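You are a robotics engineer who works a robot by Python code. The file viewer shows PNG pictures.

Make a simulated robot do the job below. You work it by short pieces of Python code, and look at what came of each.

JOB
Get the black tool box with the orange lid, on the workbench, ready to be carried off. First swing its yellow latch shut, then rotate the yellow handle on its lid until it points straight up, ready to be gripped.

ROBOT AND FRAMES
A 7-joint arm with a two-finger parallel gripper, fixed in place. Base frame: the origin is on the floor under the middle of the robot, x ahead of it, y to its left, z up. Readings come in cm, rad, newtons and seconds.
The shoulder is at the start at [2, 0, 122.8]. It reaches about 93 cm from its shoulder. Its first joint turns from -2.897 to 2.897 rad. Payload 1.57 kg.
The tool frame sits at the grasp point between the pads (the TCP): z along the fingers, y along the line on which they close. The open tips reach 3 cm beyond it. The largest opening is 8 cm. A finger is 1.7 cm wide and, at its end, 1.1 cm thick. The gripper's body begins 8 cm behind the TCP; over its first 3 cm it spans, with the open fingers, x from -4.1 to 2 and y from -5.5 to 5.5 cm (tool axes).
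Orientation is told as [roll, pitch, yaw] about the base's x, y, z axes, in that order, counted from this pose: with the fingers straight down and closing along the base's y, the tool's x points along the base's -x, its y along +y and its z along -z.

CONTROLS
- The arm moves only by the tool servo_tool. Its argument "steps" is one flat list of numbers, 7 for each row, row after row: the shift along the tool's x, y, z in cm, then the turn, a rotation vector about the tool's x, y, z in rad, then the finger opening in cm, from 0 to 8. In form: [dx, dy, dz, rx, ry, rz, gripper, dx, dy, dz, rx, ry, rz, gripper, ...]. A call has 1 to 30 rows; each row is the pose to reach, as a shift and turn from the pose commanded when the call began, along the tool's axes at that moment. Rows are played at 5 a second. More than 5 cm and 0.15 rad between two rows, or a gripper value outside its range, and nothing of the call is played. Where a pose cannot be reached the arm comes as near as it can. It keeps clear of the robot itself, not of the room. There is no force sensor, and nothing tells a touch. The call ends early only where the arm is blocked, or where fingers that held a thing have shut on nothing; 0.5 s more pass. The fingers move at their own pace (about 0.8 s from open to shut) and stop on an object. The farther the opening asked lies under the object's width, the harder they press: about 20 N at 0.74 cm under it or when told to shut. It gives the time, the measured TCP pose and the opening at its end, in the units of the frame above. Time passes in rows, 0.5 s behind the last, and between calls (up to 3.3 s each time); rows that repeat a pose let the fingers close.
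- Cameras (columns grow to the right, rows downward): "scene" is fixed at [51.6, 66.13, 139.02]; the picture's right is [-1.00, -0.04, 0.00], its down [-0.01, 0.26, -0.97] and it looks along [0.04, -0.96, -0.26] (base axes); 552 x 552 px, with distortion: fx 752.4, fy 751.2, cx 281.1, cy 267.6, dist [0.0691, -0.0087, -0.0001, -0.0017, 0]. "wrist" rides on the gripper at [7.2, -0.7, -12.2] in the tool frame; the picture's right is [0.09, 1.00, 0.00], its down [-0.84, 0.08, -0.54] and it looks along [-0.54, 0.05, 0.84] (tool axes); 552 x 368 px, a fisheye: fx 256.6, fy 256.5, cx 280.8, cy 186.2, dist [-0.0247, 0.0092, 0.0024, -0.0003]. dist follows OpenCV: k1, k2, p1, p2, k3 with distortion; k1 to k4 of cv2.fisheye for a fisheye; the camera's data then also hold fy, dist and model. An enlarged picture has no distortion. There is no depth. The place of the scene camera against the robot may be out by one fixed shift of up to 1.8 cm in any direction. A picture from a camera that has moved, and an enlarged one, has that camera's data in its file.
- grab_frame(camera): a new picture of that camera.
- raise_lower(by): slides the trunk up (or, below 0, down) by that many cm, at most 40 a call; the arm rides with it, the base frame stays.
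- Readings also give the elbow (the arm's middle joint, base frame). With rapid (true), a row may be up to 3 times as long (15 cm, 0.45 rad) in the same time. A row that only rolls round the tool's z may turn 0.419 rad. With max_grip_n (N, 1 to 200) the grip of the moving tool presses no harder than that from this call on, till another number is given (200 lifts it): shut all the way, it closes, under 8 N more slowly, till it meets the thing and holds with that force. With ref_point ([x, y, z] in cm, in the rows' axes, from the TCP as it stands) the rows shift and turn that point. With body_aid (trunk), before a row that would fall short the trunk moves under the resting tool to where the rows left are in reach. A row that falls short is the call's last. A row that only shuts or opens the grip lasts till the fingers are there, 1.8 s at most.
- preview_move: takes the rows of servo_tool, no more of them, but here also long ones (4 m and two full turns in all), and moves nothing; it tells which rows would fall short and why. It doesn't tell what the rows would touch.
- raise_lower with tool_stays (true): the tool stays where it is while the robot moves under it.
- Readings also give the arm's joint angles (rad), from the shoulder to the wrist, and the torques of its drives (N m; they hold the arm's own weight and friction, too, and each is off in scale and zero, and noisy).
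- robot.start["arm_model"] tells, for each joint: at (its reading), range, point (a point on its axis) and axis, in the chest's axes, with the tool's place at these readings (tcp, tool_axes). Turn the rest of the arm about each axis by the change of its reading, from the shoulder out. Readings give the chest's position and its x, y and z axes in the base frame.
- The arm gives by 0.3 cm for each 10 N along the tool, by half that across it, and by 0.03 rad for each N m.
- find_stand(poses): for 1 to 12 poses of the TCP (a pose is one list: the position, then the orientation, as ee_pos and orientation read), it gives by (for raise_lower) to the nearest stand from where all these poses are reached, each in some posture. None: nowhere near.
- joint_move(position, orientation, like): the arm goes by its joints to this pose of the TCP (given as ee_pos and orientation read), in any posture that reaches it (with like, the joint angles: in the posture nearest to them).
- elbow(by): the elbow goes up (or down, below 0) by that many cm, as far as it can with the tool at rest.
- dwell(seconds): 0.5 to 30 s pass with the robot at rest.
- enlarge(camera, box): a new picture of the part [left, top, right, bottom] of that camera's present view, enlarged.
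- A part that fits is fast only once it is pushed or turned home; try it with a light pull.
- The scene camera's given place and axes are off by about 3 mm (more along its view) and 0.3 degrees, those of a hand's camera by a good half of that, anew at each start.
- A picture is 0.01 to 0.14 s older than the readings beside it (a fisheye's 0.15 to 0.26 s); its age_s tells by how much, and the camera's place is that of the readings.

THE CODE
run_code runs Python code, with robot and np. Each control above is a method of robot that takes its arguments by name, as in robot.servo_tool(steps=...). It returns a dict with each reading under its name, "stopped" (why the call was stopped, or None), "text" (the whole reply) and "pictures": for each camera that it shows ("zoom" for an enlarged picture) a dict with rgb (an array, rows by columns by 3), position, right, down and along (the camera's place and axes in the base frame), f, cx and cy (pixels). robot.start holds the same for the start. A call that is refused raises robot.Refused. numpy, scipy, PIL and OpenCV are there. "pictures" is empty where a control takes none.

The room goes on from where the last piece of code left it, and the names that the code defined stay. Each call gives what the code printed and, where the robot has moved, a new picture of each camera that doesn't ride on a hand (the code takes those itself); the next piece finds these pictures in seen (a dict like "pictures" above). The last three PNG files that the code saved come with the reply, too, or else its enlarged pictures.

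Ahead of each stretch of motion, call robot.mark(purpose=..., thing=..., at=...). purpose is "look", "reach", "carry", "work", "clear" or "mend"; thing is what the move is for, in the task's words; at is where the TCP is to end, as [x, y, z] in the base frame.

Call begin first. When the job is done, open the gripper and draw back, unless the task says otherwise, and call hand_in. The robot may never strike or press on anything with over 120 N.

Request:
begin()

```text
The code runs in /workdir/runs/start0.
t: 0.0
ee_pos: [49.98, 14.6, 127.41]
orientation: [0.0, -0.001, 0.0]
width: 7.99
joint angles: [-0.202, 0.382, 0.131, 1.44, -0.051, 1.323, 0.335]
joint torques: [1.48, -12.47, 0.38, -6.75, -0.01, 0.01, -0.11]
elbow: [18.06, 3.86, 155.09]
trunk travel left (down, up): [-40.8, 7.2]
chest position: [0.17, -0.05, 122.73]
chest axes: [[1.0, 0.0, 0.0], [0.0, 1.0, 0.0], [0.0, 0.0, 1.0]]
at 0 s; pictures: scene
```

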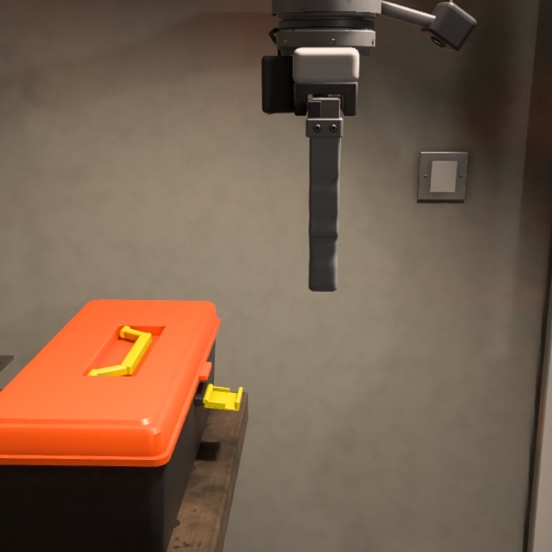

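```python
from PIL import Image
import cv2
print(robot.start.keys())
print(robot.start['text'])
print(robot.start['arm_model'])
sc=robot.start['pictures']['scene']
print({k:v for k,v in sc.items() if k!='rgb'})
w=robot.grab_frame(camera='wrist')['pictures']['wrist']
print({k:v for k,v in w.items() if k!='rgb'})
Image.fromarray(w['rgb']).resize((1104,736),Image.LANCZOS).save('w0.png')
z1=robot.enlarge(camera='scene',box=[170,345,262,437])['pictures']['zoom']
print({k:v for k,v in z1.items() if k!='rgb'},z1['rgb'].shape)
Image.fromarray(z1['rgb']).save('z1.png')
z2=robot.enlarge(camera='scene',box=[75,300,175,400])['pictures']['zoom']
Image.fromarray(z2['rgb']).save('z2.png')
```

```text
dict_keys(['stopped', 'text', 't', 'ee_pos', 'orientation', 'width', 'joint angles', 'joint torques', 'elbow', 'trunk travel left (down, up)', 'chest position', 'chest axes', 'pictures', 'arm_model'])
t: 0.0
ee_pos: [49.98, 14.6, 127.41]
orientation: [0.0, -0.001, 0.0]
width: 7.99
joint angles: [-0.202, 0.382, 0.131, 1.44, -0.051, 1.323, 0.335]
joint torques: [1.48, -12.47, 0.38, -6.75, -0.01, 0.01, -0.11]
elbow: [18.06, 3.86, 155.09]
trunk travel left (down, up): [-40.8, 7.2]
chest position: [0.17, -0.05, 122.73]
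chest axes: [[1.0, 0.0, 0.0], [0.0, 1.0, 0.0], [0.0, 0.0, 1.0]]
{'at': [-0.20228, 0.38188, 0.13038, 1.44077, -0.04992, 1.32244, 0.33563], 'range': [[-2.86234, 2.86234], [-1.46608, 2.05949], [-2.56563, 2.56563], [0.03491, 2.56563], [-2.86234, 2.86234], [-2.00713, 2.00713], [-3.00197, 3.00197]], 'point': [[2.0, 0.0, -14.0], [2.0, 0.0, 0.0], [5.94, 0.81, 10.02], [18.13, 3.76, 32.14], [28.94, 7.35, 32.78], [50.1, 14.74, 27.09], [50.1, 14.74, 20.09]], 'axis': [[0.0, 0.0, -1.0], [-0.2009, 0.9796, 0.0], [0.365, 0.0749, 0.928], [-0.3174, 0.947, 0.0485], [0.9152, 0.3193, -0.246], [-0.3295, 0.9442, 0.0001], [-0.0001, 0.0, -1.0]], 'slides': [False, False, False, False, False, False, False], 'tcp': [50.1, 14.74, 4.59], 'tool_axes': [[-1.0, 0.0, 0.0001], [0.0, 1.0, 0.0], [-0.0001, 0.0, -1.0]]}
{'position': array([ 51.6 ,  66.13, 139.02]), 'right': array([-0.9991, -0.0424,  0.    ]), 'down': array([-0.011 ,  0.2588, -0.9659]), 'along': array([ 0.0409, -0.965 , -0.2591]), 'f': 752.4, 'cx': 281.1, 'cy': 267.6, 'fy': 751.2, 'dist': array([ 0.0691, -0.0087, -0.0001, -0.0017,  0.    ]), 'model': 'radial', 'age_s': 0.027}
{'position': array([ 42.95,  14.02, 139.63]), 'right': array([-9.280e-02,  9.956e-01,  2.000e-04]), 'down': array([0.8368, 0.0779, 0.5419]), 'along': array([ 0.5396,  0.0504, -0.8404]), 'f': 256.6, 'cx': 280.8, 'cy': 186.2, 'fy': 256.5, 'dist': array([-0.0247,  0.0092,  0.0024, -0.0003]), 'model': 'fisheye', 'age_s': 0.22}
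{'position': array([ 51.6 ,  66.13, 139.02]), 'right': array([-0.9991, -0.0424,  0.    ]), 'down': array([-0.011 ,  0.2588, -0.9659]), 'along': array([ 0.0409, -0.965 , -0.2591]), 'f': 4523.4, 'cx': 665.9, 'cy': -464.7, 'age_s': 0.027} (552, 552, 3)
at 0 s; pictures: w0.png, z1.png, z2.png
```

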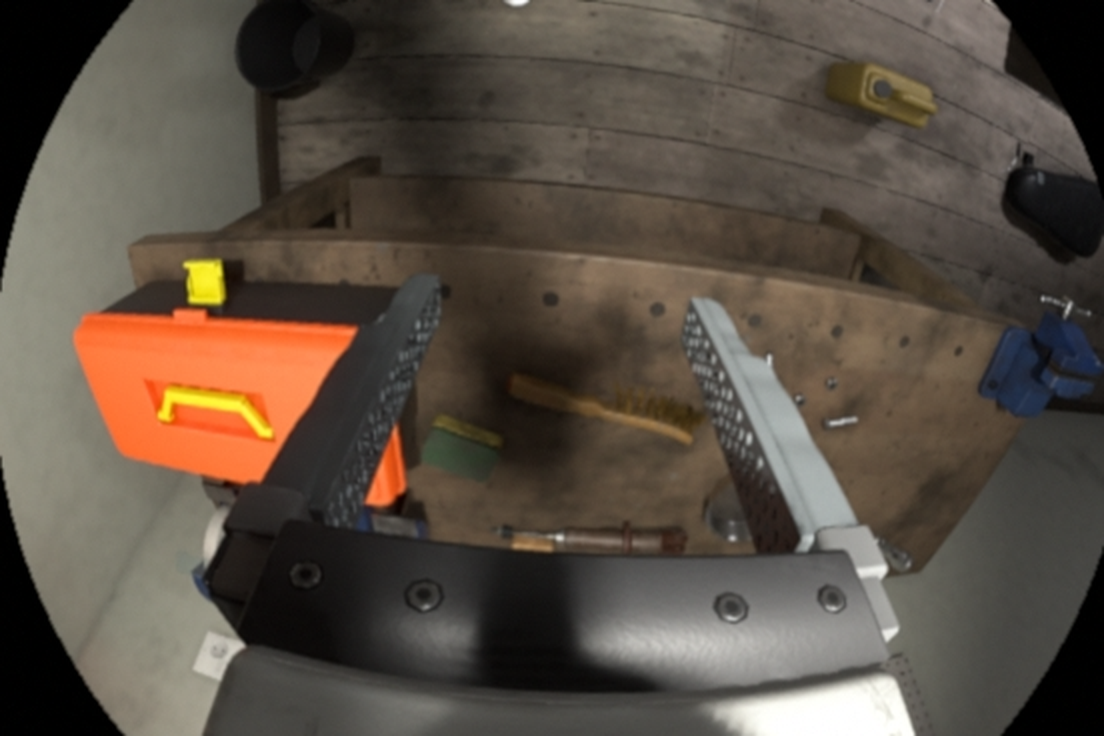

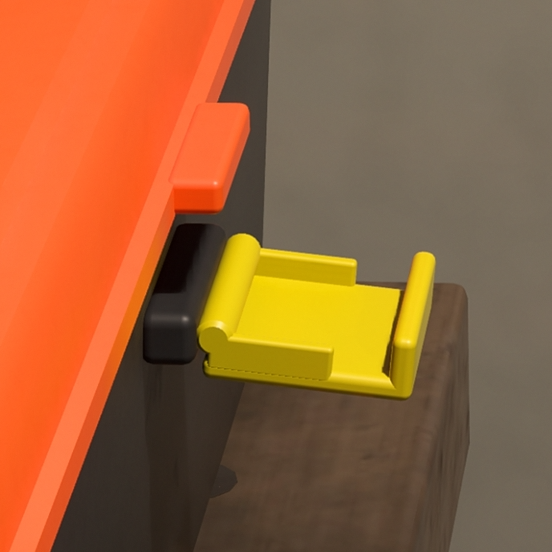

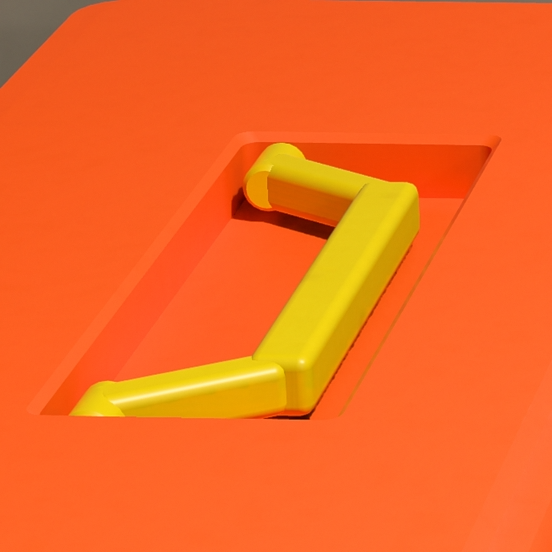

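```python
wz1=robot.enlarge(camera='wrist',box=[70,115,135,180])['pictures']['zoom']
print({k:v for k,v in wz1.items() if k!='rgb'},wz1['rgb'].shape)
Image.fromarray(wz1['rgb']).save('wz1.png')
wz2=robot.enlarge(camera='wrist',box=[62,165,152,240])['pictures']['zoom']
print({k:v for k,v in wz2.items() if k!='rgb'},wz2['rgb'].shape)
Image.fromarray(wz2['rgb']).save('wz2.png')
z3=robot.enlarge(camera='scene',box=[0,276,276,552])['pictures']['zoom']
Image.fromarray(z3['rgb']).save('z3.png')
```

```text
{'position': array([ 42.95,  14.02, 139.63]), 'right': array([-9.280e-02,  9.956e-01,  2.000e-04]), 'down': array([0.8368, 0.0779, 0.5419]), 'along': array([ 0.5396,  0.0504, -0.8404]), 'f': 1109.6, 'cx': 1266.8, 'cy': 504.9, 'age_s': 0.22} (552, 552, 3)
{'position': array([ 42.95,  14.02, 139.63]), 'right': array([-9.280e-02,  9.956e-01,  2.000e-04]), 'down': array([0.8368, 0.0779, 0.5419]), 'along': array([ 0.5396,  0.0504, -0.8404]), 'f': 857.3, 'cx': 1026.5, 'cy': 198.5, 'age_s': 0.22} (552, 552, 3)
at 0 s; pictures: wz1.png, wz2.png, z3.png
```

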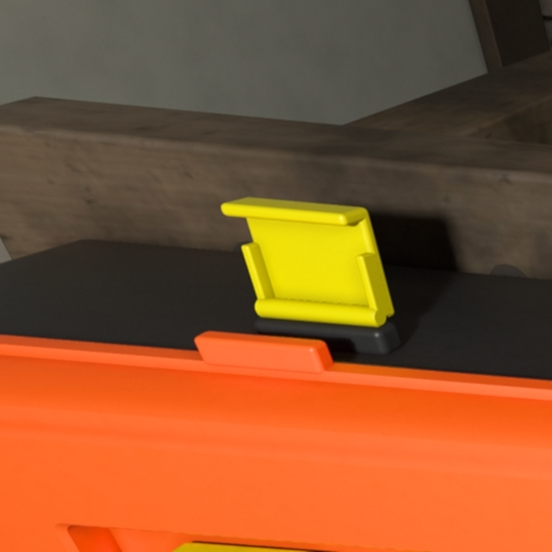

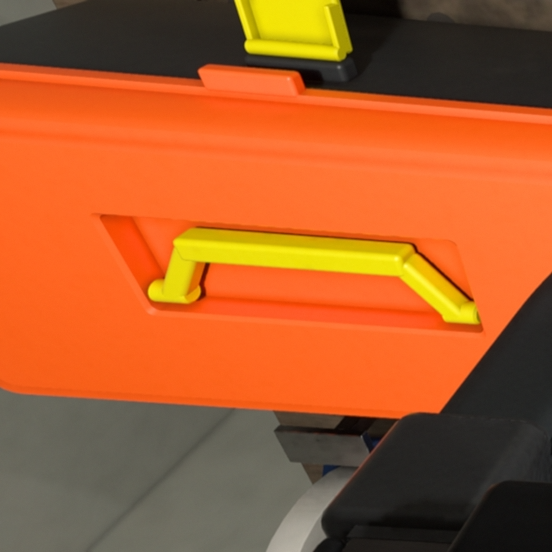

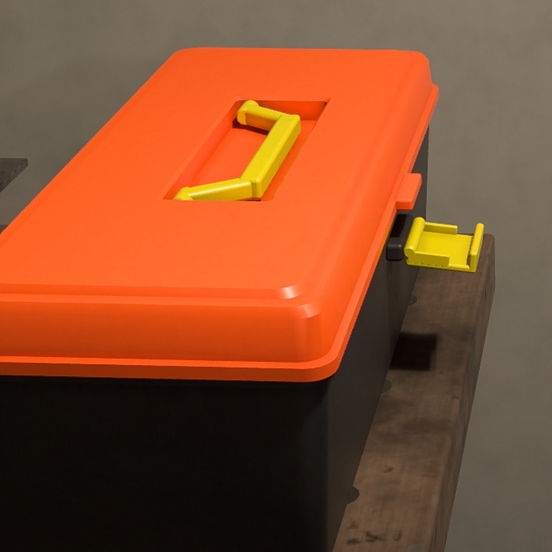

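```python
def ray(p,u,v):
    if 'dist' in p and p.get('dist') is not None:
        K=np.array([[p['f'],0,p['cx']],[0,p['fy'],p['cy']],[0,0,1]])
        pt=np.array([[[u,v]]],float)
        if p['model']=='fisheye': x,y=cv2.fisheye.undistortPoints(pt,K,np.array(p['dist'],float))[0,0]
        else: x,y=cv2.undistortPoints(pt,K,np.array(p['dist'],float))[0,0]
    else:
        x=(u-p['cx'])/p['f']; y=(v-p['cy'])/p['f']
    d=x*p['right']+y*p['down']+p['along']
    return np.array(p['position'],float),d/np.linalg.norm(d)
def tri(*rays):
    A=np.zeros((3,3));b=np.zeros(3)
    for o,d in rays:
        M=np.eye(3)-np.outer(d,d);A+=M;b+=M@o
    X=np.linalg.solve(A,b)
    return X,[np.round((np.eye(3)-np.outer(d,d))@(X-o),2) for o,d in rays]
def proj(p,X):
    X=np.atleast_2d(X)-p['position']
    c=np.stack([X@p['right'],X@p['down'],X@p['along']],1)
    if p.get('dist') is not None:
        K=np.array([[p['f'],0,p['cx']],[0,p['fy'],p['cy']],[0,0,1]])
        if p['model']=='fisheye': return cv2.fisheye.projectPoints(c[None],np.zeros(3),np.zeros(3),K,np.array(p['dist'],float))[0][0]
        return cv2.projectPoints(c,np.zeros(3),np.zeros(3),K,np.array(p['dist'],float))[0][:,0]
    return np.stack([p['cx']+p['f']*c[:,0]/c[:,2],p['cy']+p['f']*c[:,1]/c[:,2]],1)
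def onz(r,z):
    o,d=r; return o+d*(z-o[2])/d[2]
np.set_printoptions(precision=2,suppress=True)
pts={'recess far/front':((z2,501,137),(wz2,93,212)),
'recess far/back':((z2,238,131),(wz2,150,314)),
'recess near/back':((z2,25,414),(wz2,484,338)),
'recess near/front':((z2,342,419),(wz2,453,239)),
'lip far top':((z1,425,255),(wz1,224,208)),
'lip near top':((z1,405,340),(wz1,352,215)),
'hinge near':((z1,213,337),(wz1,381,317)),
'catch far top outer':((z1,248,104),(wz1,207,332)),
'catch near top outer':((z1,221,182),(wz1,322,341)),
}
for k,(a,b) in pts.items():
    print(k,*tri(ray(*a),ray(*b)))
zf=robot.enlarge(camera='scene',box=[276,210,368,302])['pictures']['zoom']
im=zf['rgb'].copy()
tcp=np.array(robot.start['ee_pos'])
for dx in(-.85,.85):
  for dy in (-5.1,-4,4,5.1):
    uv=proj(zf,tcp+[dx,dy,-3])[0]; print(dx,dy,uv); cv2.circle(im,(int(uv[0]),int(uv[1])),2,(255,0,0),-1)
Image.fromarray(im).save('zf.png')
zg=robot.enlarge(camera='scene',box=[240,0,500,260])['pictures']['zoom']
Image.fromarray(zg['rgb']).save('zg.png')
```

```text
recess far/front [ 70.87 -29.61 104.81] [array([-0.32,  0.04, -0.3 ]), array([ 0.32, -0.04,  0.3 ])]
recess far/back [ 77.5  -29.9  104.75] [array([-0.28,  0.04, -0.32]), array([ 0.28, -0.04,  0.32])]
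recess near/back [ 77.59 -12.55 104.68] [array([-0.26,  0.03, -0.27]), array([ 0.26, -0.03,  0.27])]
recess near/front [ 70.91 -12.41 104.76] [array([-0.3 ,  0.04, -0.27]), array([ 0.3 , -0.04,  0.27])]
lip far top [ 60.28 -24.17  98.35] [array([-0.37,  0.05, -0.2 ]), array([ 0.37, -0.05,  0.2 ])]
lip near top [ 60.13 -19.29  98.58] [array([-0.47,  0.06, -0.24]), array([ 0.47, -0.06,  0.24])]
hinge near [ 64.29 -19.71  98.4 ] [array([-0.36,  0.05, -0.22]), array([ 0.36, -0.05,  0.22])]
catch far top outer [ 63.87 -23.54 101.93] [array([-0.47,  0.06, -0.31]), array([ 0.47, -0.06,  0.31])]
catch near top outer [ 63.89 -19.48 101.88] [array([-0.47,  0.06, -0.31]), array([ 0.47, -0.06,  0.31])]
-0.85 -5.1 [407.3  305.56]
-0.85 -4 [410.6  327.23]
-0.85 4 [438.87 512.7 ]
-0.85 5.1 [443.47 542.82]
0.85 -5.1 [275.77 304.17]
0.85 -4 [276.64 325.78]
0.85 4 [284.03 510.77]
0.85 5.1 [285.23 540.8 ]
at 0 s; pictures: zf.png, zg.png
```

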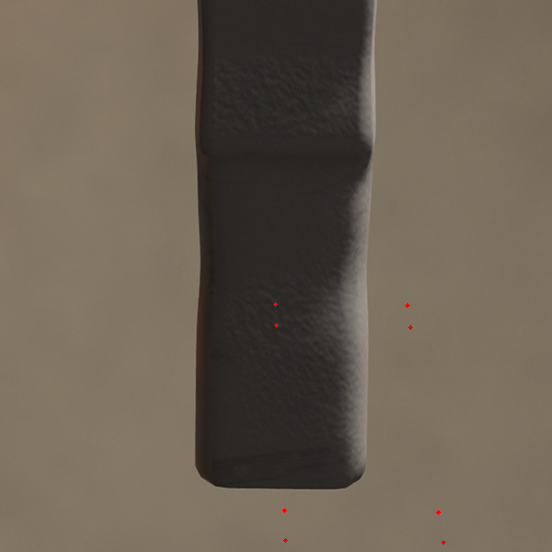

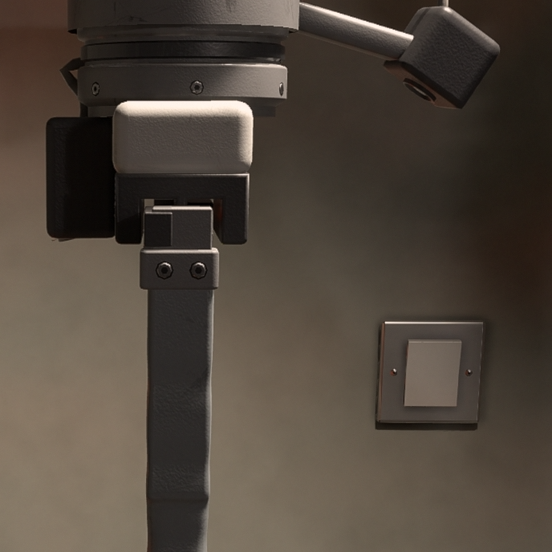

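```python
SH=np.array([-0.89,0.1,-0.5])
def cs(p,sh=None):
    q=dict(p);q['position']=np.array(p['position'])+(SH if sh is None else sh);return q
pts.update({'bar far top inner':((z2,368,183),(wz2,173,240)),
'bar far top outer':((z2,416,185),(wz2,188,228)),
'bar near top inner':((z2,252,357),(wz2,402,262)),
'bar near top outer':((z2,305,362),(wz2,403,249)),
})
for k,(a,b) in pts.items():
    print(k,*tri(ray(cs(a[0]),*a[1:]),ray(*b)))
def crop(p,box,s,name):
    im=Image.fromarray(p['rgb']).crop(box);im=im.resize((im.width*s,im.height*s),Image.BICUBIC);im.save(name)
wz3=robot.enlarge(camera='wrist',box=[68,180,108,220])['pictures']['zoom']
wz4=robot.enlarge(camera='wrist',box=[105,187,145,227])['pictures']['zoom']
Image.fromarray(np.hstack([wz3['rgb'],wz4['rgb']])).save('a.png')
crop(z2,(220,110,520,290),4,'b.png')
crop(z2,(10,300,410,450),3,'c.png')
```

```text
recess far/front [ 70.26 -29.16 104.79] [array([ 0.04, -0.  ,  0.04]), array([-0.04,  0.  , -0.04])]
recess far/back [ 76.8  -29.38 104.77] [array([ 0.04, -0.  ,  0.04]), array([-0.04,  0.  , -0.04])]
recess near/back [ 76.96 -12.28 104.64] [array([ 0.08, -0.01,  0.08]), array([-0.08,  0.01, -0.08])]
recess near/front [ 70.34 -12.18 104.67] [array([ 0.07, -0.01,  0.06]), array([-0.07,  0.01, -0.06])]
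lip far top [ 59.84 -24.12  98.1 ] [array([ 0.07, -0.01,  0.04]), array([-0.07,  0.01, -0.04])]
lip near top [ 59.7  -19.26  98.31] [array([-0.02,  0.  , -0.01]), array([ 0.02, -0.  ,  0.01])]
hinge near [ 63.82 -19.59  98.21] [array([ 0.07, -0.01,  0.05]), array([-0.07,  0.01, -0.05])]
catch far top outer [ 63.39 -23.37 101.77] [array([-0.04,  0.01, -0.03]), array([ 0.04, -0.01,  0.03])]
catch near top outer [ 63.41 -19.34 101.7 ] [array([-0.05,  0.01, -0.03]), array([ 0.05, -0.01,  0.03])]
bar far top inner [ 72.89 -27.38 103.92] [array([-0.25,  0.03, -0.24]), array([ 0.25, -0.03,  0.24])]
bar far top outer [ 71.32 -25.35 104.68] [array([-0.2 ,  0.02, -0.18]), array([ 0.2 , -0.02,  0.18])]
bar near top inner [ 72.84 -15.7  104.28] [array([-0.19,  0.02, -0.18]), array([ 0.19, -0.02,  0.18])]
bar near top outer [ 71.64 -15.13 104.51] [array([-0.1 ,  0.01, -0.1 ]), array([ 0.1 , -0.01,  0.1 ])]
at 0 s; pictures: a.png, b.png, c.png
```

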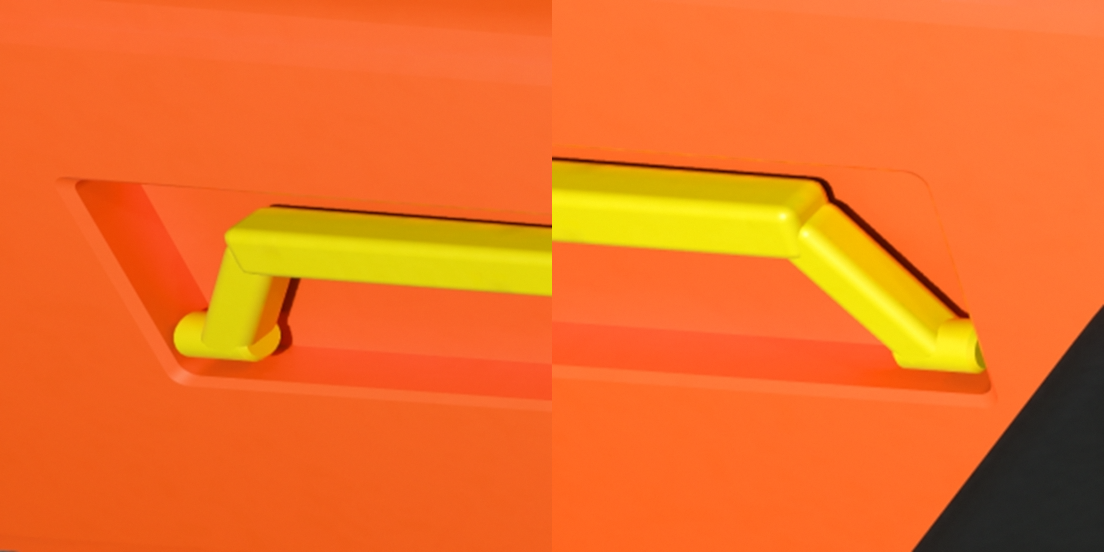

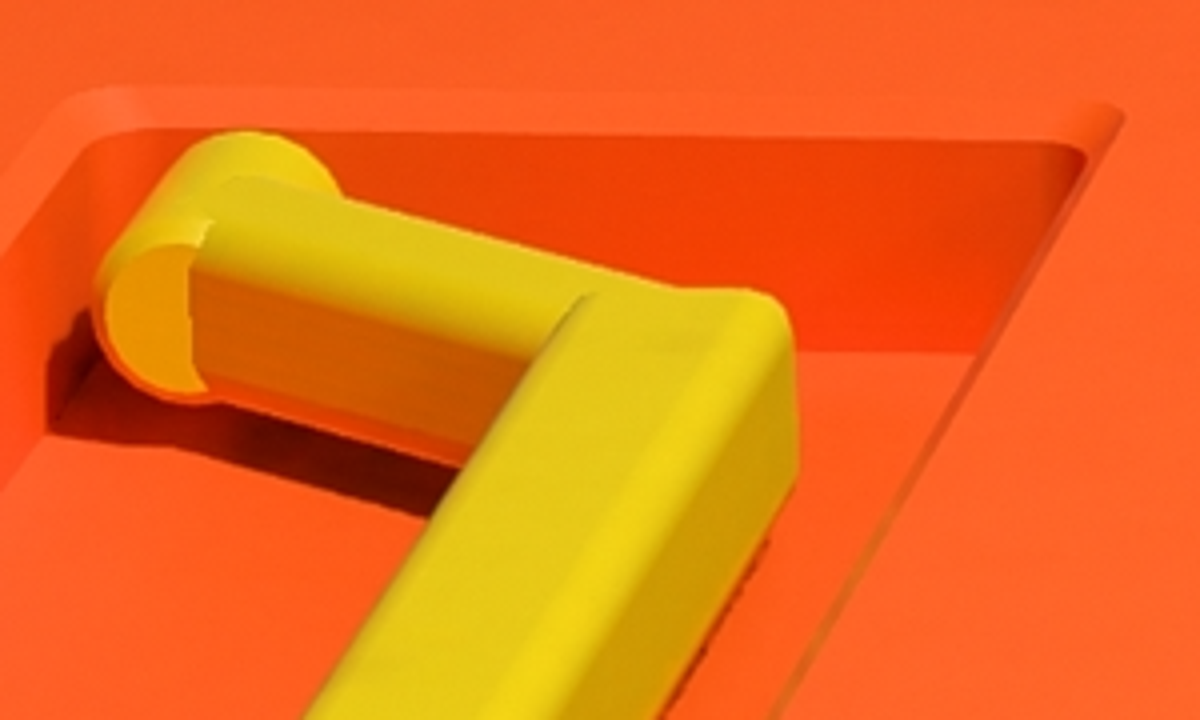

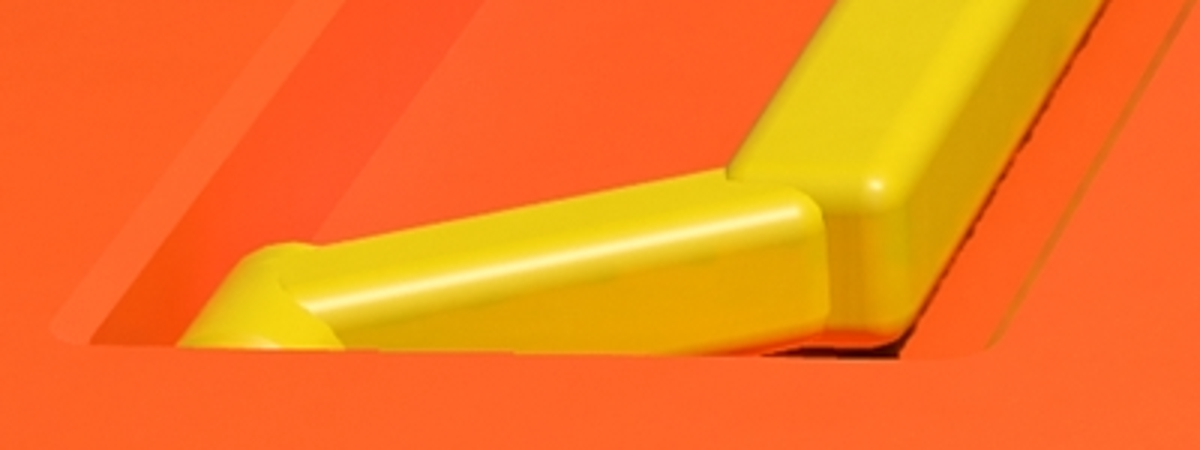

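```python
def ony(r,y):
    o,d=r; return o+d*(y-o[1])/d[1]
Z2=cs(z2);Z1=cs(z1);Z3=cs(z3)
B=lambda u,v:(220+(u+.5)/4-.5,110+(v+.5)/4-.5)
C=lambda u,v:(10+(u+.5)/3-.5,300+(v+.5)/3-.5)
print('far pivot inner face',tri(ray(Z2,*B(178,318)),ray(wz3,261,339)))
print('bar near corner highlight',tri(ray(Z2,*C(877,185)),ray(wz4,786-552,214)))
print('bar near inner',tri(ray(Z2,*C(728,176)),ray(wz4,797-552,256)))
print('bar far inner',tri(ray(Z2,*B(592,295)),ray(wz3,226,237)))
for n,uv in dict(top_l=(130,87),top_r=(1110,102),bev_l=(140,128),bev_r=(1060,141),floor_r=(970,353),wall_r=(1087,160)).items(): print(n,ony(ray(Z2,*B(*uv)),-29.1))
for n,uv in dict(a=(728,176),b=(905,200),c=(905,340),d=(877,185)).items(): print(n,ony(ray(Z2,*C(*uv)),-15.6))
for n,uv in dict(hinge=(213,337),plate_bot_in=(205,375),plate_bot_out=(411,398),lip_top=(405,341),lip_out=(417,347),lip_in=(394,347),plate_top=(390,383),catch_bo=(220,212),catch_to=(221,182),catch_in=(175,181),blk_b=(194,362),blk_wall=(144,360)).items(): print(n,ony(ray(Z1,*uv),-19.3))
print('bench far corner',tri(ray(Z1,463,286),ray(wz1,-10,118)))
print('box far bottom corner', onz(ray(wz1,85,239),84), onz(ray(wz1,85,239),86))
print('bench edge',[onz(ray(Z3,*uv),zz) for zz in (82,84,86) for uv in[(492,238),(447,550)]])
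print('bench edge w',[onz(ray(w,*uv),zz) for zz in (82,84,86) for uv in[(66,124),(200,124),(400,143)]])
print('lid corners',[onz(ray(Z3,*uv),104.7) for uv in[(180,48),(415,51),(290,288)]])
```

```text
far pivot inner face (array([ 75.75, -27.48, 103.99]), [array([ 0.06, -0.01,  0.06]), array([-0.06,  0.01, -0.06])])
bar near corner highlight (array([ 71.92, -15.4 , 104.56]), [array([ 0.05, -0.01,  0.04]), array([-0.05,  0.01, -0.04])])
bar near inner (array([ 73.01, -15.47, 104.59]), [array([ 0.06, -0.01,  0.05]), array([-0.06,  0.01, -0.05])])
bar far inner (array([ 72.92, -27.3 , 103.97]), [array([-0.21,  0.02, -0.2 ]), array([ 0.21, -0.02,  0.2 ])])
top_l [ 76.34 -29.1  104.83]
top_r [ 70.31 -29.1  104.82]
bev_l [ 76.3  -29.1  104.56]
bev_r [ 70.62 -29.1  104.56]
floor_r [ 71.24 -29.1  103.18]
wall_r [ 70.46 -29.1  104.44]
a [ 72.99 -15.6  104.48]
b [ 71.73 -15.6  104.32]
c [ 71.79 -15.6  103.25]
d [ 71.93 -15.6  104.43]
hinge [ 63.7  -19.3   98.29]
plate_bot_in [ 63.89 -19.3   97.43]
plate_bot_out [ 59.62 -19.3   97.  ]
lip_top [ 59.72 -19.3   98.28]
lip_out [ 59.48 -19.3   98.15]
lip_in [ 59.95 -19.3   98.14]
plate_top [ 60.05 -19.3   97.33]
catch_bo [ 63.49 -19.3  101.08]
catch_to [ 63.45 -19.3  101.75]
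catch_in [ 64.4  -19.3  101.75]
blk_b [ 64.11 -19.3   97.72]
blk_wall [ 65.15 -19.3   97.75]
bench far corner (array([ 60.27, -40.34,  89.86]), [array([-0.16,  0.02, -0.08]), array([ 0.16, -0.02,  0.08])])
box far bottom corner [ 68.05 -44.94  84.  ] [ 67.15 -42.83  86.  ]
bench edge [array([ 62.04, -57.11,  82.  ]), array([ 60.91, -12.63,  82.  ]), array([ 61.64, -52.74,  84.  ]), array([60.55, -9.84, 84.  ]), array([ 61.24, -48.38,  86.  ]), array([60.19, -7.05, 86.  ])]
bench edge w [array([ 63.48, -50.08,  82.  ]), array([63.85, -3.75, 82.  ]), array([63.64, 47.33, 82.  ]), array([ 62.77, -47.86,  84.  ]), array([63.13, -3.13, 84.  ]), array([62.92, 46.17, 84.  ]), array([ 62.06, -45.63,  86.  ]), array([62.4 , -2.52, 86.  ]), array([62.2 , 45.01, 86.  ])]
lid corners [array([ 83.51, -39.96, 104.7 ]), array([ 65.99, -39.97, 104.7 ]), array([ 66.92,  -1.33, 104.7 ])]
at 0 s; pictures: none, as the robot has not moved
```

```python
from scipy.spatial.transform import Rotation as Rot, Slerp
R00=np.array([[-1,0,0],[0,1,0],[0,0,-1.]])
def R_of(o): return Rot.from_euler('xyz',o).as_matrix()@R00
def o_of(R): return Rot.from_matrix(R@R00.T).as_euler('xyz')
def Rt(deg):
    t=np.radians(deg); return np.array([[0,1,0],[np.cos(t),0,np.sin(t)],[np.sin(t),0,-np.cos(t)]]).T
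cmd=dict(p=np.array(robot.start['ee_pos'],float),R=R_of([0,0,0]))
def rows(wps):
    out=[]
    for p,R,g in wps:
        out+=list(cmd['R'].T@(np.array(p)-cmd['p']))+list(Rot.from_matrix(cmd['R'].T@R).as_rotvec())+[float(g)]
    return [float(v) for v in out]
def play(wps,**k):
    r=robot.servo_tool(steps=rows(wps),**k)
    cmd['p']=np.array(wps[-1][0],float);cmd['R']=wps[-1][1]
    print(r['text']);print('cmd',cmd['p'],np.round(o_of(cmd['R']),3).tolist())
    return r
for y in (-21,-18):
  for th in (4,6,8,10,12,15):
    R=Rt(th);p=np.array([72.4,y,103.7])-3*R[:,2]
    print(y,th,robot.find_stand(poses=[[float(v) for v in list(p)+list(o_of(R))]])['text'])
RL=Rt(55)
def tcpU(U,R=RL): return np.array(U,float)-3*R[:,2]-1.1*R[:,1]
pre=tcpU([58.0,-21.3,96.2]);print(pre)
N=22
sl=Slerp([0,1],Rot.from_matrix([cmd['R'],RL]))
sm=lambda t:t*t*(3-2*t)
wp1=[]
for i in range(1,N+1):
    s=sm(i/N); wp1.append((cmd['p']+(pre-cmd['p'])*s,sl(s).as_matrix(),max(0,8*(1-i/12))if i<10 else 0))
print(robot.preview_move(steps=rows(wp1))['text'])
a=robot.enlarge(camera='wrist',box=[165,120,245,200])['pictures']['zoom'];b=robot.enlarge(camera='wrist',box=[325,130,405,210])['pictures']['zoom']
Image.fromarray(np.hstack([a['rgb'],b['rgb']])).save('a.png')
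```

```text
-21 4 by: None
-21 6 by: None
-21 8 by: None
-21 10 by: None
-21 12 by: None
-21 15 by: None
-18 4 by: None
-18 6 by: None
-18 8 by: None
-18 10 by: None
-18 12 by: None
-18 15 by: 0.0
[ 54.91 -21.3   97.02]
every row is in reach
at 0 s; pictures: scene, a.png
```

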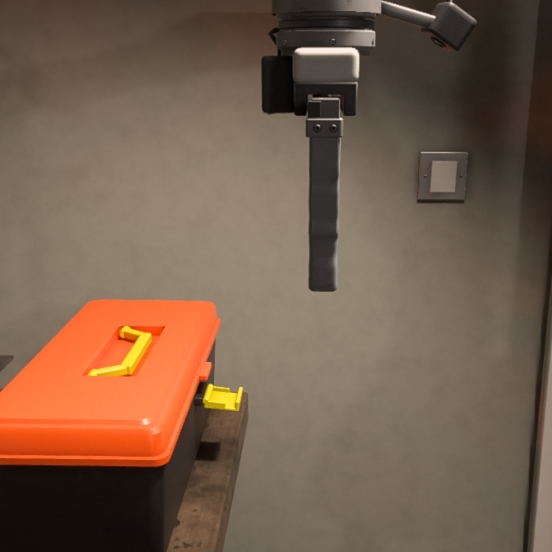

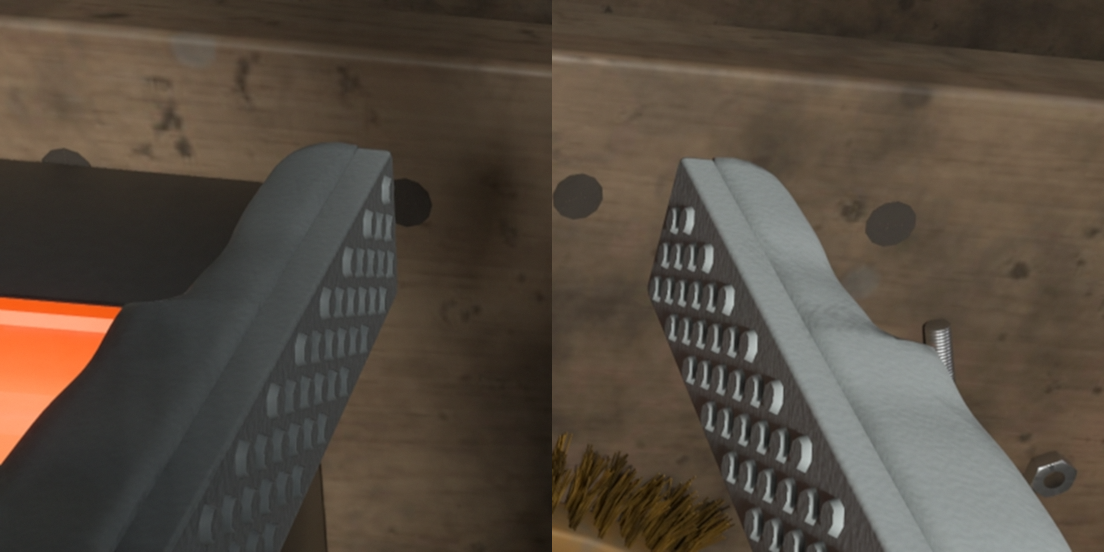

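```python
robot.mark(purpose='reach',thing='yellow latch',at=[float(v) for v in pre])
wp1=[(p,R,0.0) for p,R,g in wp1]
r=play(wp1)
w1=robot.grab_frame(camera='wrist')['pictures']['wrist']
Image.fromarray(w1['rgb']).resize((1104,736),Image.LANCZOS).save('w1.png')
s1=robot.enlarge(camera='scene',box=[185,345,285,445])['pictures']['zoom']
Image.fromarray(s1['rgb']).save('s1.png')
```

```text
t: 5.0
ee_pos: [55.11, -21.24, 97.04]
orientation: [0.962, 0.002, -1.571]
width: 0.0
joint angles: [1.482, 1.536, 1.171, 2.039, 0.412, -0.559, -0.284]
joint torques: [1.56, -12.4, 7.34, 0.09, -0.58, 0.23, -0.06]
elbow: [8.16, -35.63, 122.57]
joints allow a turn about the tool's z of: [4.014, -6.283]
trunk travel left (down, up): [-40.8, 7.2]
chest position: [0.17, -0.05, 122.72]
chest axes: [[1.0, 0.0, 0.0], [0.0, 1.0, -0.0001], [0.0, 0.0001, 1.0]]
cmd [ 54.91 -21.3   97.02] [0.96, 0.0, -1.571]
at 5 s; pictures: scene, w1.png, s1.png
```

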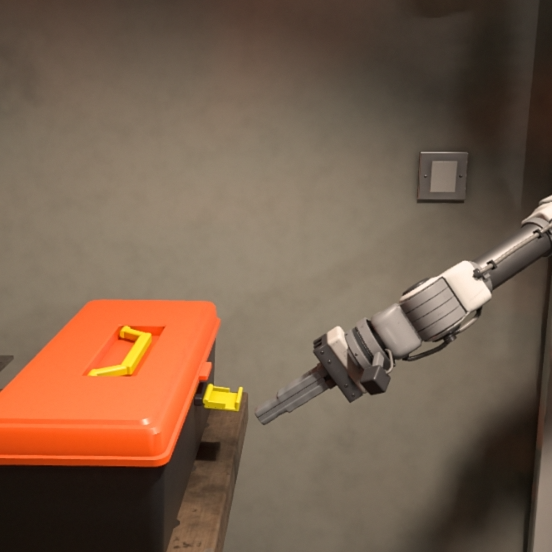

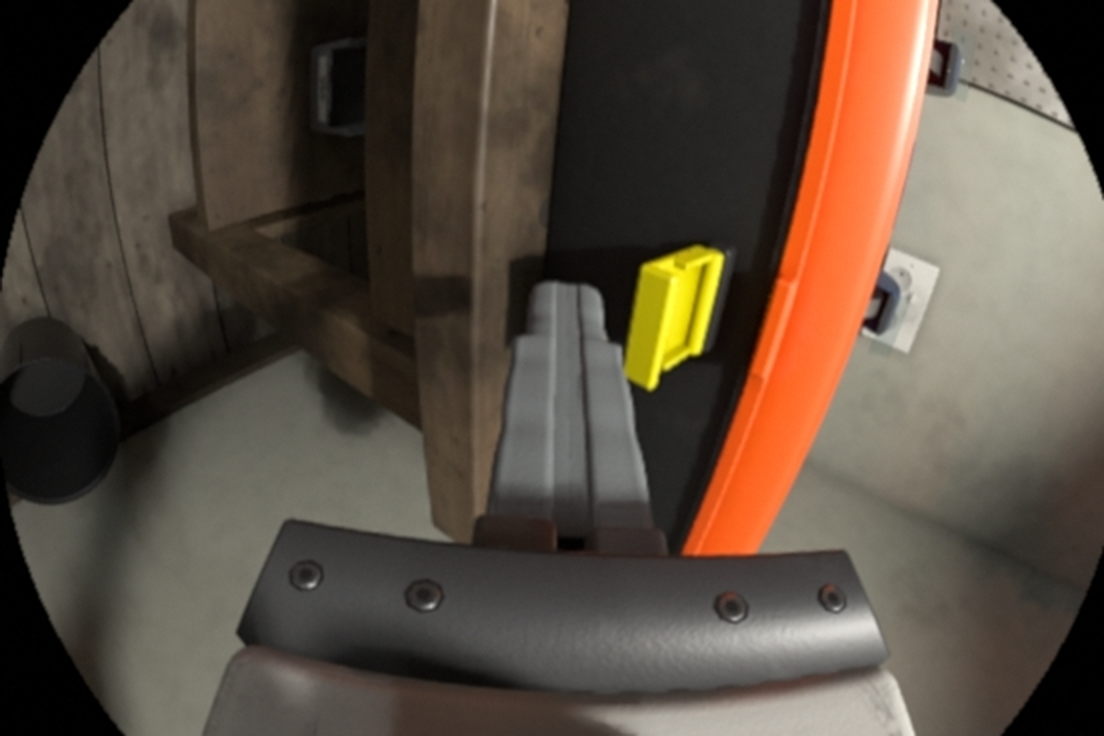

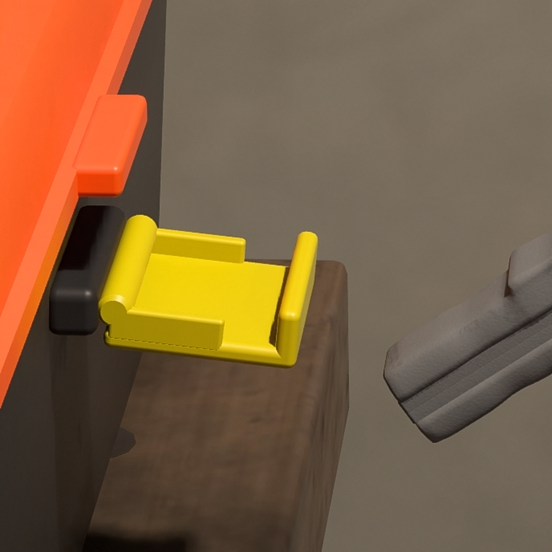

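```python
wl=robot.enlarge(camera='wrist',box=[255,90,405,240])['pictures']['zoom']
P=np.array(r['ee_pos']);Rm=R_of(r['orientation'])
def overlay(p,X,s=2,col=(255,0,0),im=None):
    if im is None: im=np.array(Image.fromarray(p['rgb']).resize((p['rgb'].shape[1]*s,p['rgb'].shape[0]*s),Image.BICUBIC))
    for u,v in proj(p,np.array(X)): cv2.circle(im,(int(round((u+.5)*s-.5)),int(round((v+.5)*s-.5))),3,col,-1)
    return im
tips=[P+Rm@np.array([x,y,3]) for x in(-.85,.85) for y in(-1.1,0,1.1)]
lat=[[59.55,y,97.0] for y in(-19.3,-23.6)]+[[63.7,-19.4,98.3],[63.45,-19.34,101.75],[63.45,-23.37,101.75],[63.45,-19.34,101.08]]
im=overlay(wl,tips);im=overlay(wl,lat,col=(0,0,255),im=im);Image.fromarray(im).save('a.png')
im=overlay(cs(s1),tips);im=overlay(cs(s1),lat,col=(0,0,255),im=im);Image.fromarray(im).save('b.png')
```

```text
at 5 s; pictures: a.png, b.png
```

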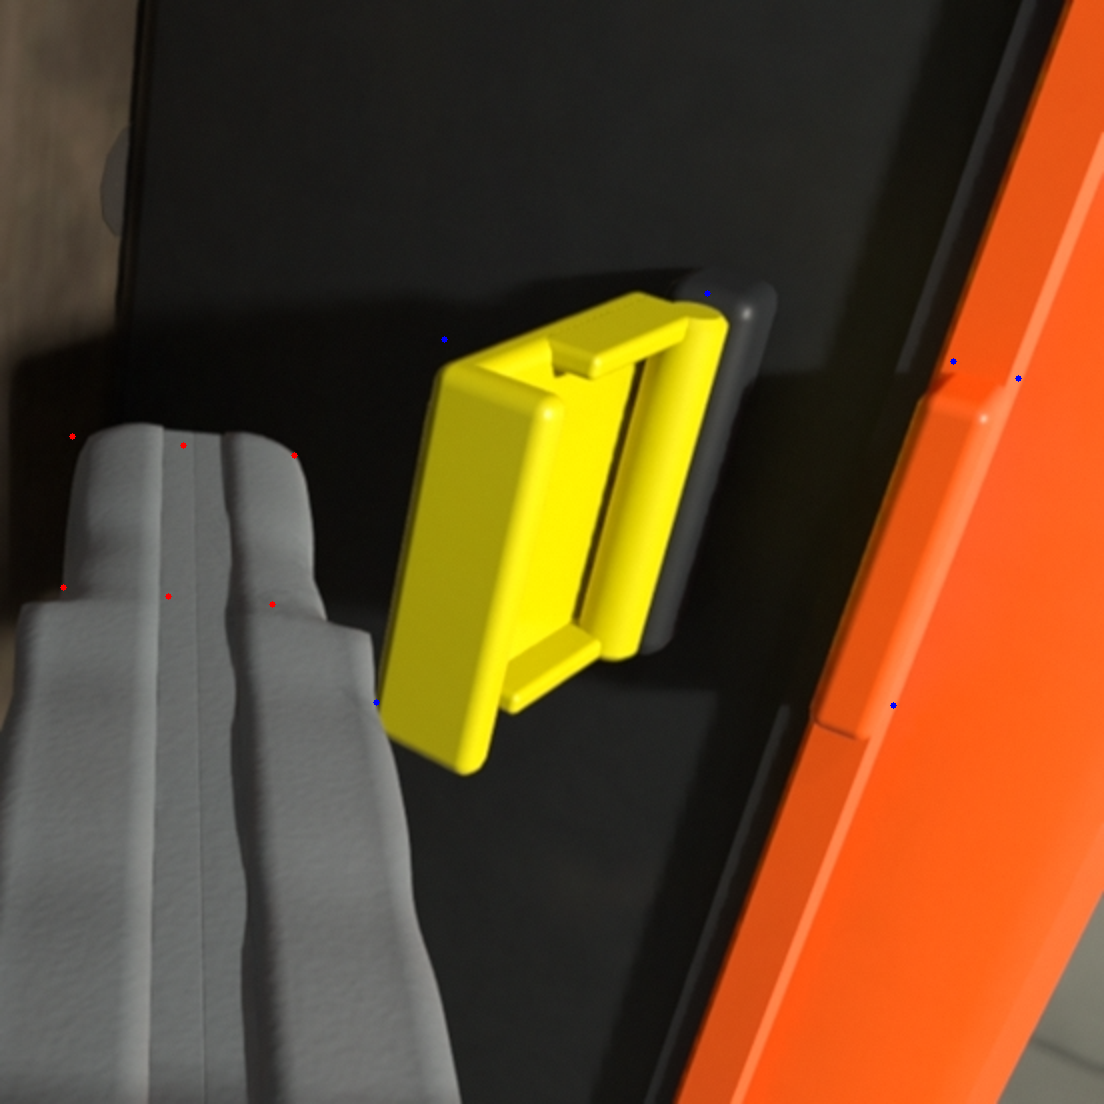

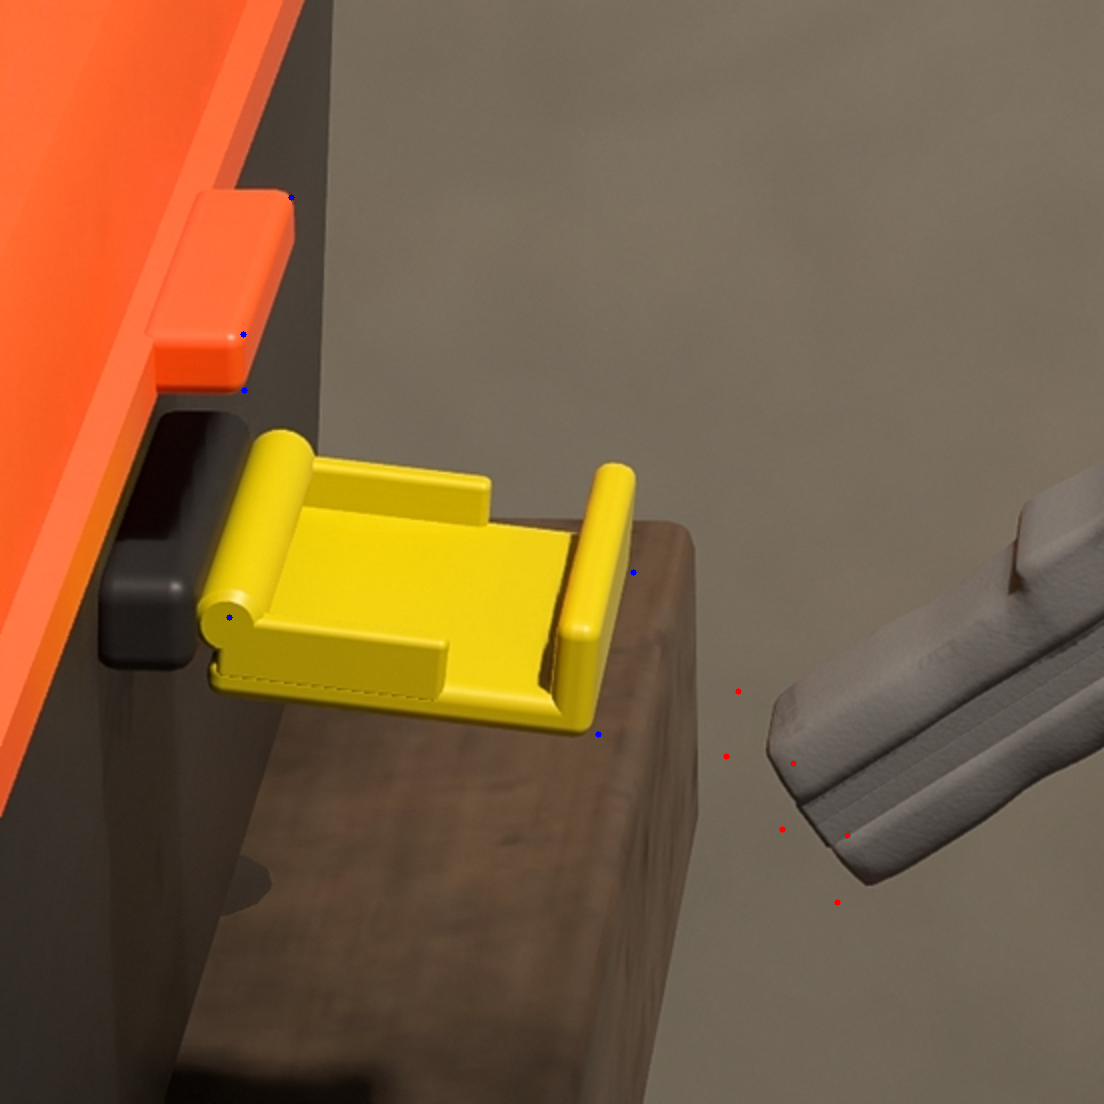

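```python
H=np.array([63.85,98.25]);YL=-21.5
def Uarc(deg,s,off=0.82):
    f=np.radians(deg);q=H+s*np.array([-np.cos(f),np.sin(f)])+off*np.array([-np.sin(f),-np.cos(f)]);return [q[0],YL,q[1]]
Us=[[58.4,-21.35,96.1],[59.2,-21.4,95.95],[60.0,YL,96.05],[60.55,YL,96.6]]+[Uarc(a,3.1+0.3*a/90) for a in(0,14,28,41,53,64,73,80,85,89,91.5)]
wp=[(tcpU(U),RL,0) for U in Us]
print(np.array(Us));print(robot.preview_move(steps=rows(wp))['text'])
robot.mark(purpose='work',thing='yellow latch',at=[float(v) for v in wp[-1][0]])
r1=r
r=play(wp)
s2=robot.enlarge(camera='scene',box=[170,345,262,437])['pictures']['zoom']
wl2=robot.enlarge(camera='wrist',box=[210,80,370,240])['pictures']['zoom']
w2=robot.grab_frame(camera='wrist')['pictures']['wrist']
Image.fromarray(np.hstack([z1['rgb'],s2['rgb']])).save('a.png');Image.fromarray(wl2['rgb']).save('b.png');Image.fromarray(w2['rgb']).save('c.png')
```

```text
[[ 58.4  -21.35  96.1 ]
 [ 59.2  -21.4   95.95]
 [ 60.   -21.5   96.05]
 [ 60.55 -21.5   96.6 ]
 [ 60.75 -21.5   97.43]
 [ 60.6  -21.5   98.22]
 [ 60.65 -21.5   99.03]
 [ 60.87 -21.5   99.75]
 [ 61.22 -21.5  100.37]
 [ 61.66 -21.5  100.87]
 [ 62.09 -21.5  101.21]
 [ 62.46 -21.5  101.42]
 [ 62.74 -21.5  101.55]
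 [ 62.97 -21.5  101.63]
 [ 63.12 -21.5  101.68]]
every row is in reach
t: 8.3
ee_pos: [60.06, -21.23, 102.43]
orientation: [0.96, 0.001, -1.571]
width: 0.0
joint angles: [1.354, 1.379, 1.21, 1.925, 0.613, -0.497, -0.288]
joint torques: [1.39, -13.58, 7.49, -1.4, -0.42, 0.27, -0.09]
elbow: [12.6, -33.94, 128.2]
joints allow a turn about the tool's z of: [4.014, -6.283]
trunk travel left (down, up): [-40.8, 7.2]
chest position: [0.05, -0.02, 122.59]
chest axes: [[1.0, 0.0, 0.0], [0.0, 1.0, 0.0], [0.0, 0.0, 1.0]]
cmd [ 60.03 -21.5  102.49] [0.96, 0.0, -1.571]
at 8 s; pictures: scene, a.png, b.png, c.png
```

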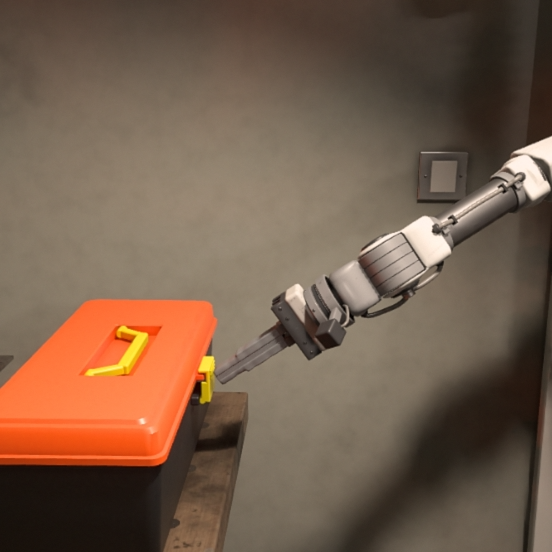

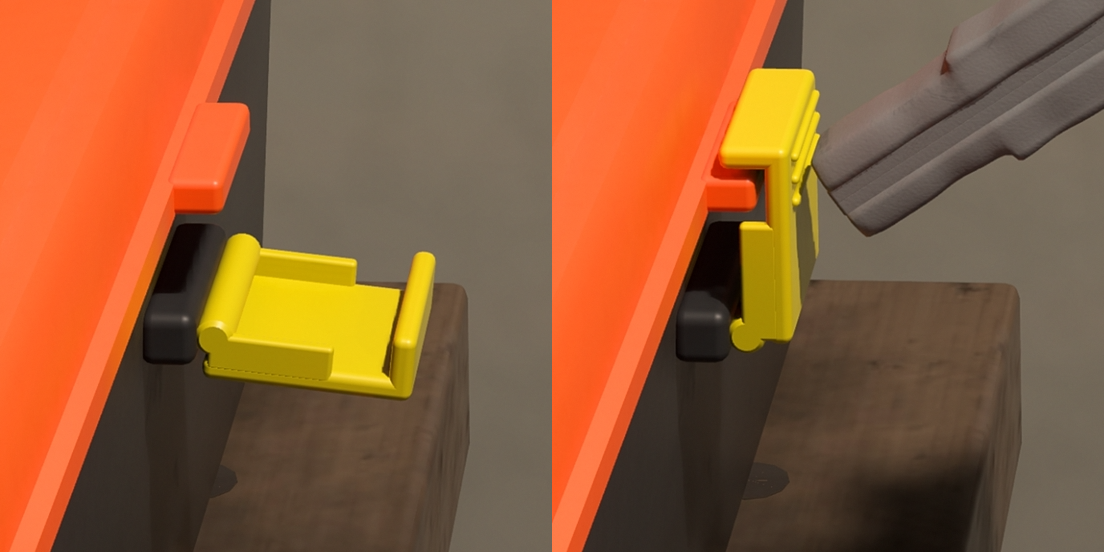

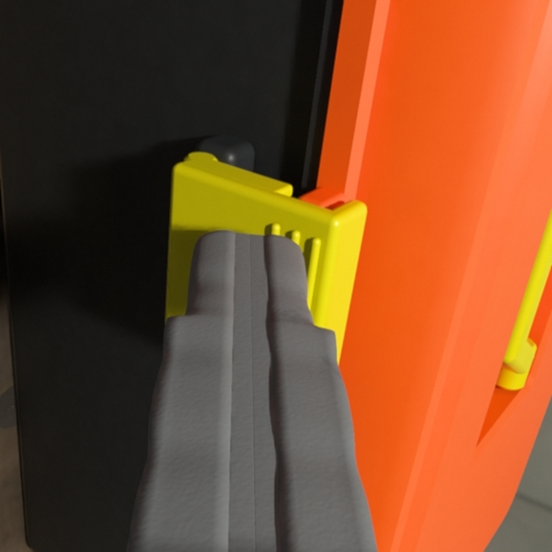

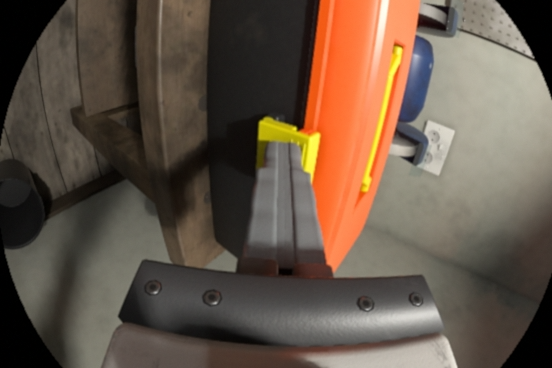

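```python
r2=r
h2=robot.enlarge(camera='scene',box=[75,300,175,400])['pictures']['zoom']
def Rtl(th,lean=0): return Rot.from_euler('x',-np.radians(lean)).as_matrix()@Rt(th)
for y,lean in ((-21,0),(-18,0),(-17,10),(-17,20)):
  for th in (4,6,8,10,12,14,16,18):
    R=Rtl(th,lean);p=np.array([72.9,y,103.9])-3*R[:,2]
    t=robot.preview_move(steps=rows([(cmd['p']+[0,0,7],RL,2),(p+[0,0,3],R,2),(p,R,2)]))['text']
    print(y,lean,th,t[:260].replace('\n',' | '))
```

```text
-21 0 4 would fall short: row 2, 3 (row 2: the arm is stretched; short by 1.1 cm and 0.07 rad; no clear posture reaches the last pose from here; it does with the tool turned by [0.0, -0.524, 0.0] rad about the base axes; with body_aid the robot looks for a place from 
-21 0 6 would fall short: row 2, 3 (row 2: the arm is stretched; short by 0.8 cm and 0.052 rad; no clear posture reaches the last pose from here; it does with the tool turned by [0.0, -0.524, 0.0] rad about the base axes; with body_aid the robot looks for a place from
-21 0 8 would fall short: row 2, 3 (row 2: the arm is stretched; short by 0.6 cm and 0.035 rad; no clear posture reaches the last pose from here; it does with the tool turned by [0.0, -0.262, 0.0] rad about the base axes; with body_aid the robot looks for a place from
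-21 0 10 every row is in reach
-21 0 12 every row is in reach
-21 0 14 every row is in reach
-21 0 16 every row is in reach
-21 0 18 every row is in reach
-18 0 4 would fall short: row 2, 3 (row 2: the arm is stretched; short by 0.8 cm and 0.052 rad; no clear posture reaches the last pose from here; it does with the tool turned by [0.0, -0.524, 0.0] rad about the base axes; with body_aid the robot looks for a place from
-18 0 6 would fall short: row 2, 3 (row 2: the arm is stretched; short by 0.5 cm and 0.017 rad; no clear posture reaches the last pose from here; it does with the tool turned by [0.0, -0.262, 0.0] rad about the base axes; with body_aid the robot looks for a place from
-18 0 8 every row is in reach
-18 0 10 every row is in reach
-18 0 12 every row is in reach
-18 0 14 every row is in reach
-18 0 16 every row is in reach
-18 0 18 every row is in reach
-17 10 4 would fall short: row 2, 3 (row 2: the arm is stretched; short by 0.4 cm and 0.017 rad; the last pose is in reach with the trunk moved by 5.0 cm; with body_aid the robot looks for a place from which the rows are in reach)
-17 10 6 every row is in reach
-17 10 8 every row is in reach
-17 10 10 every row is in reach
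-17 10 12 every row is in reach
-17 10 14 every row is in reach
-17 10 16 every row is in reach
-17 10 18 every row is in reach
-17 20 4 every row is in reach
-17 20 6 every row is in reach
-17 20 8 every row is in reach
-17 20 10 every row is in reach
-17 20 12 every row is in reach
-17 20 14 every row is in reach
-17 20 16 every row is in reach
-17 20 18 every row is in reach
at 8 s; pictures: scene, 039_zoom.png
```

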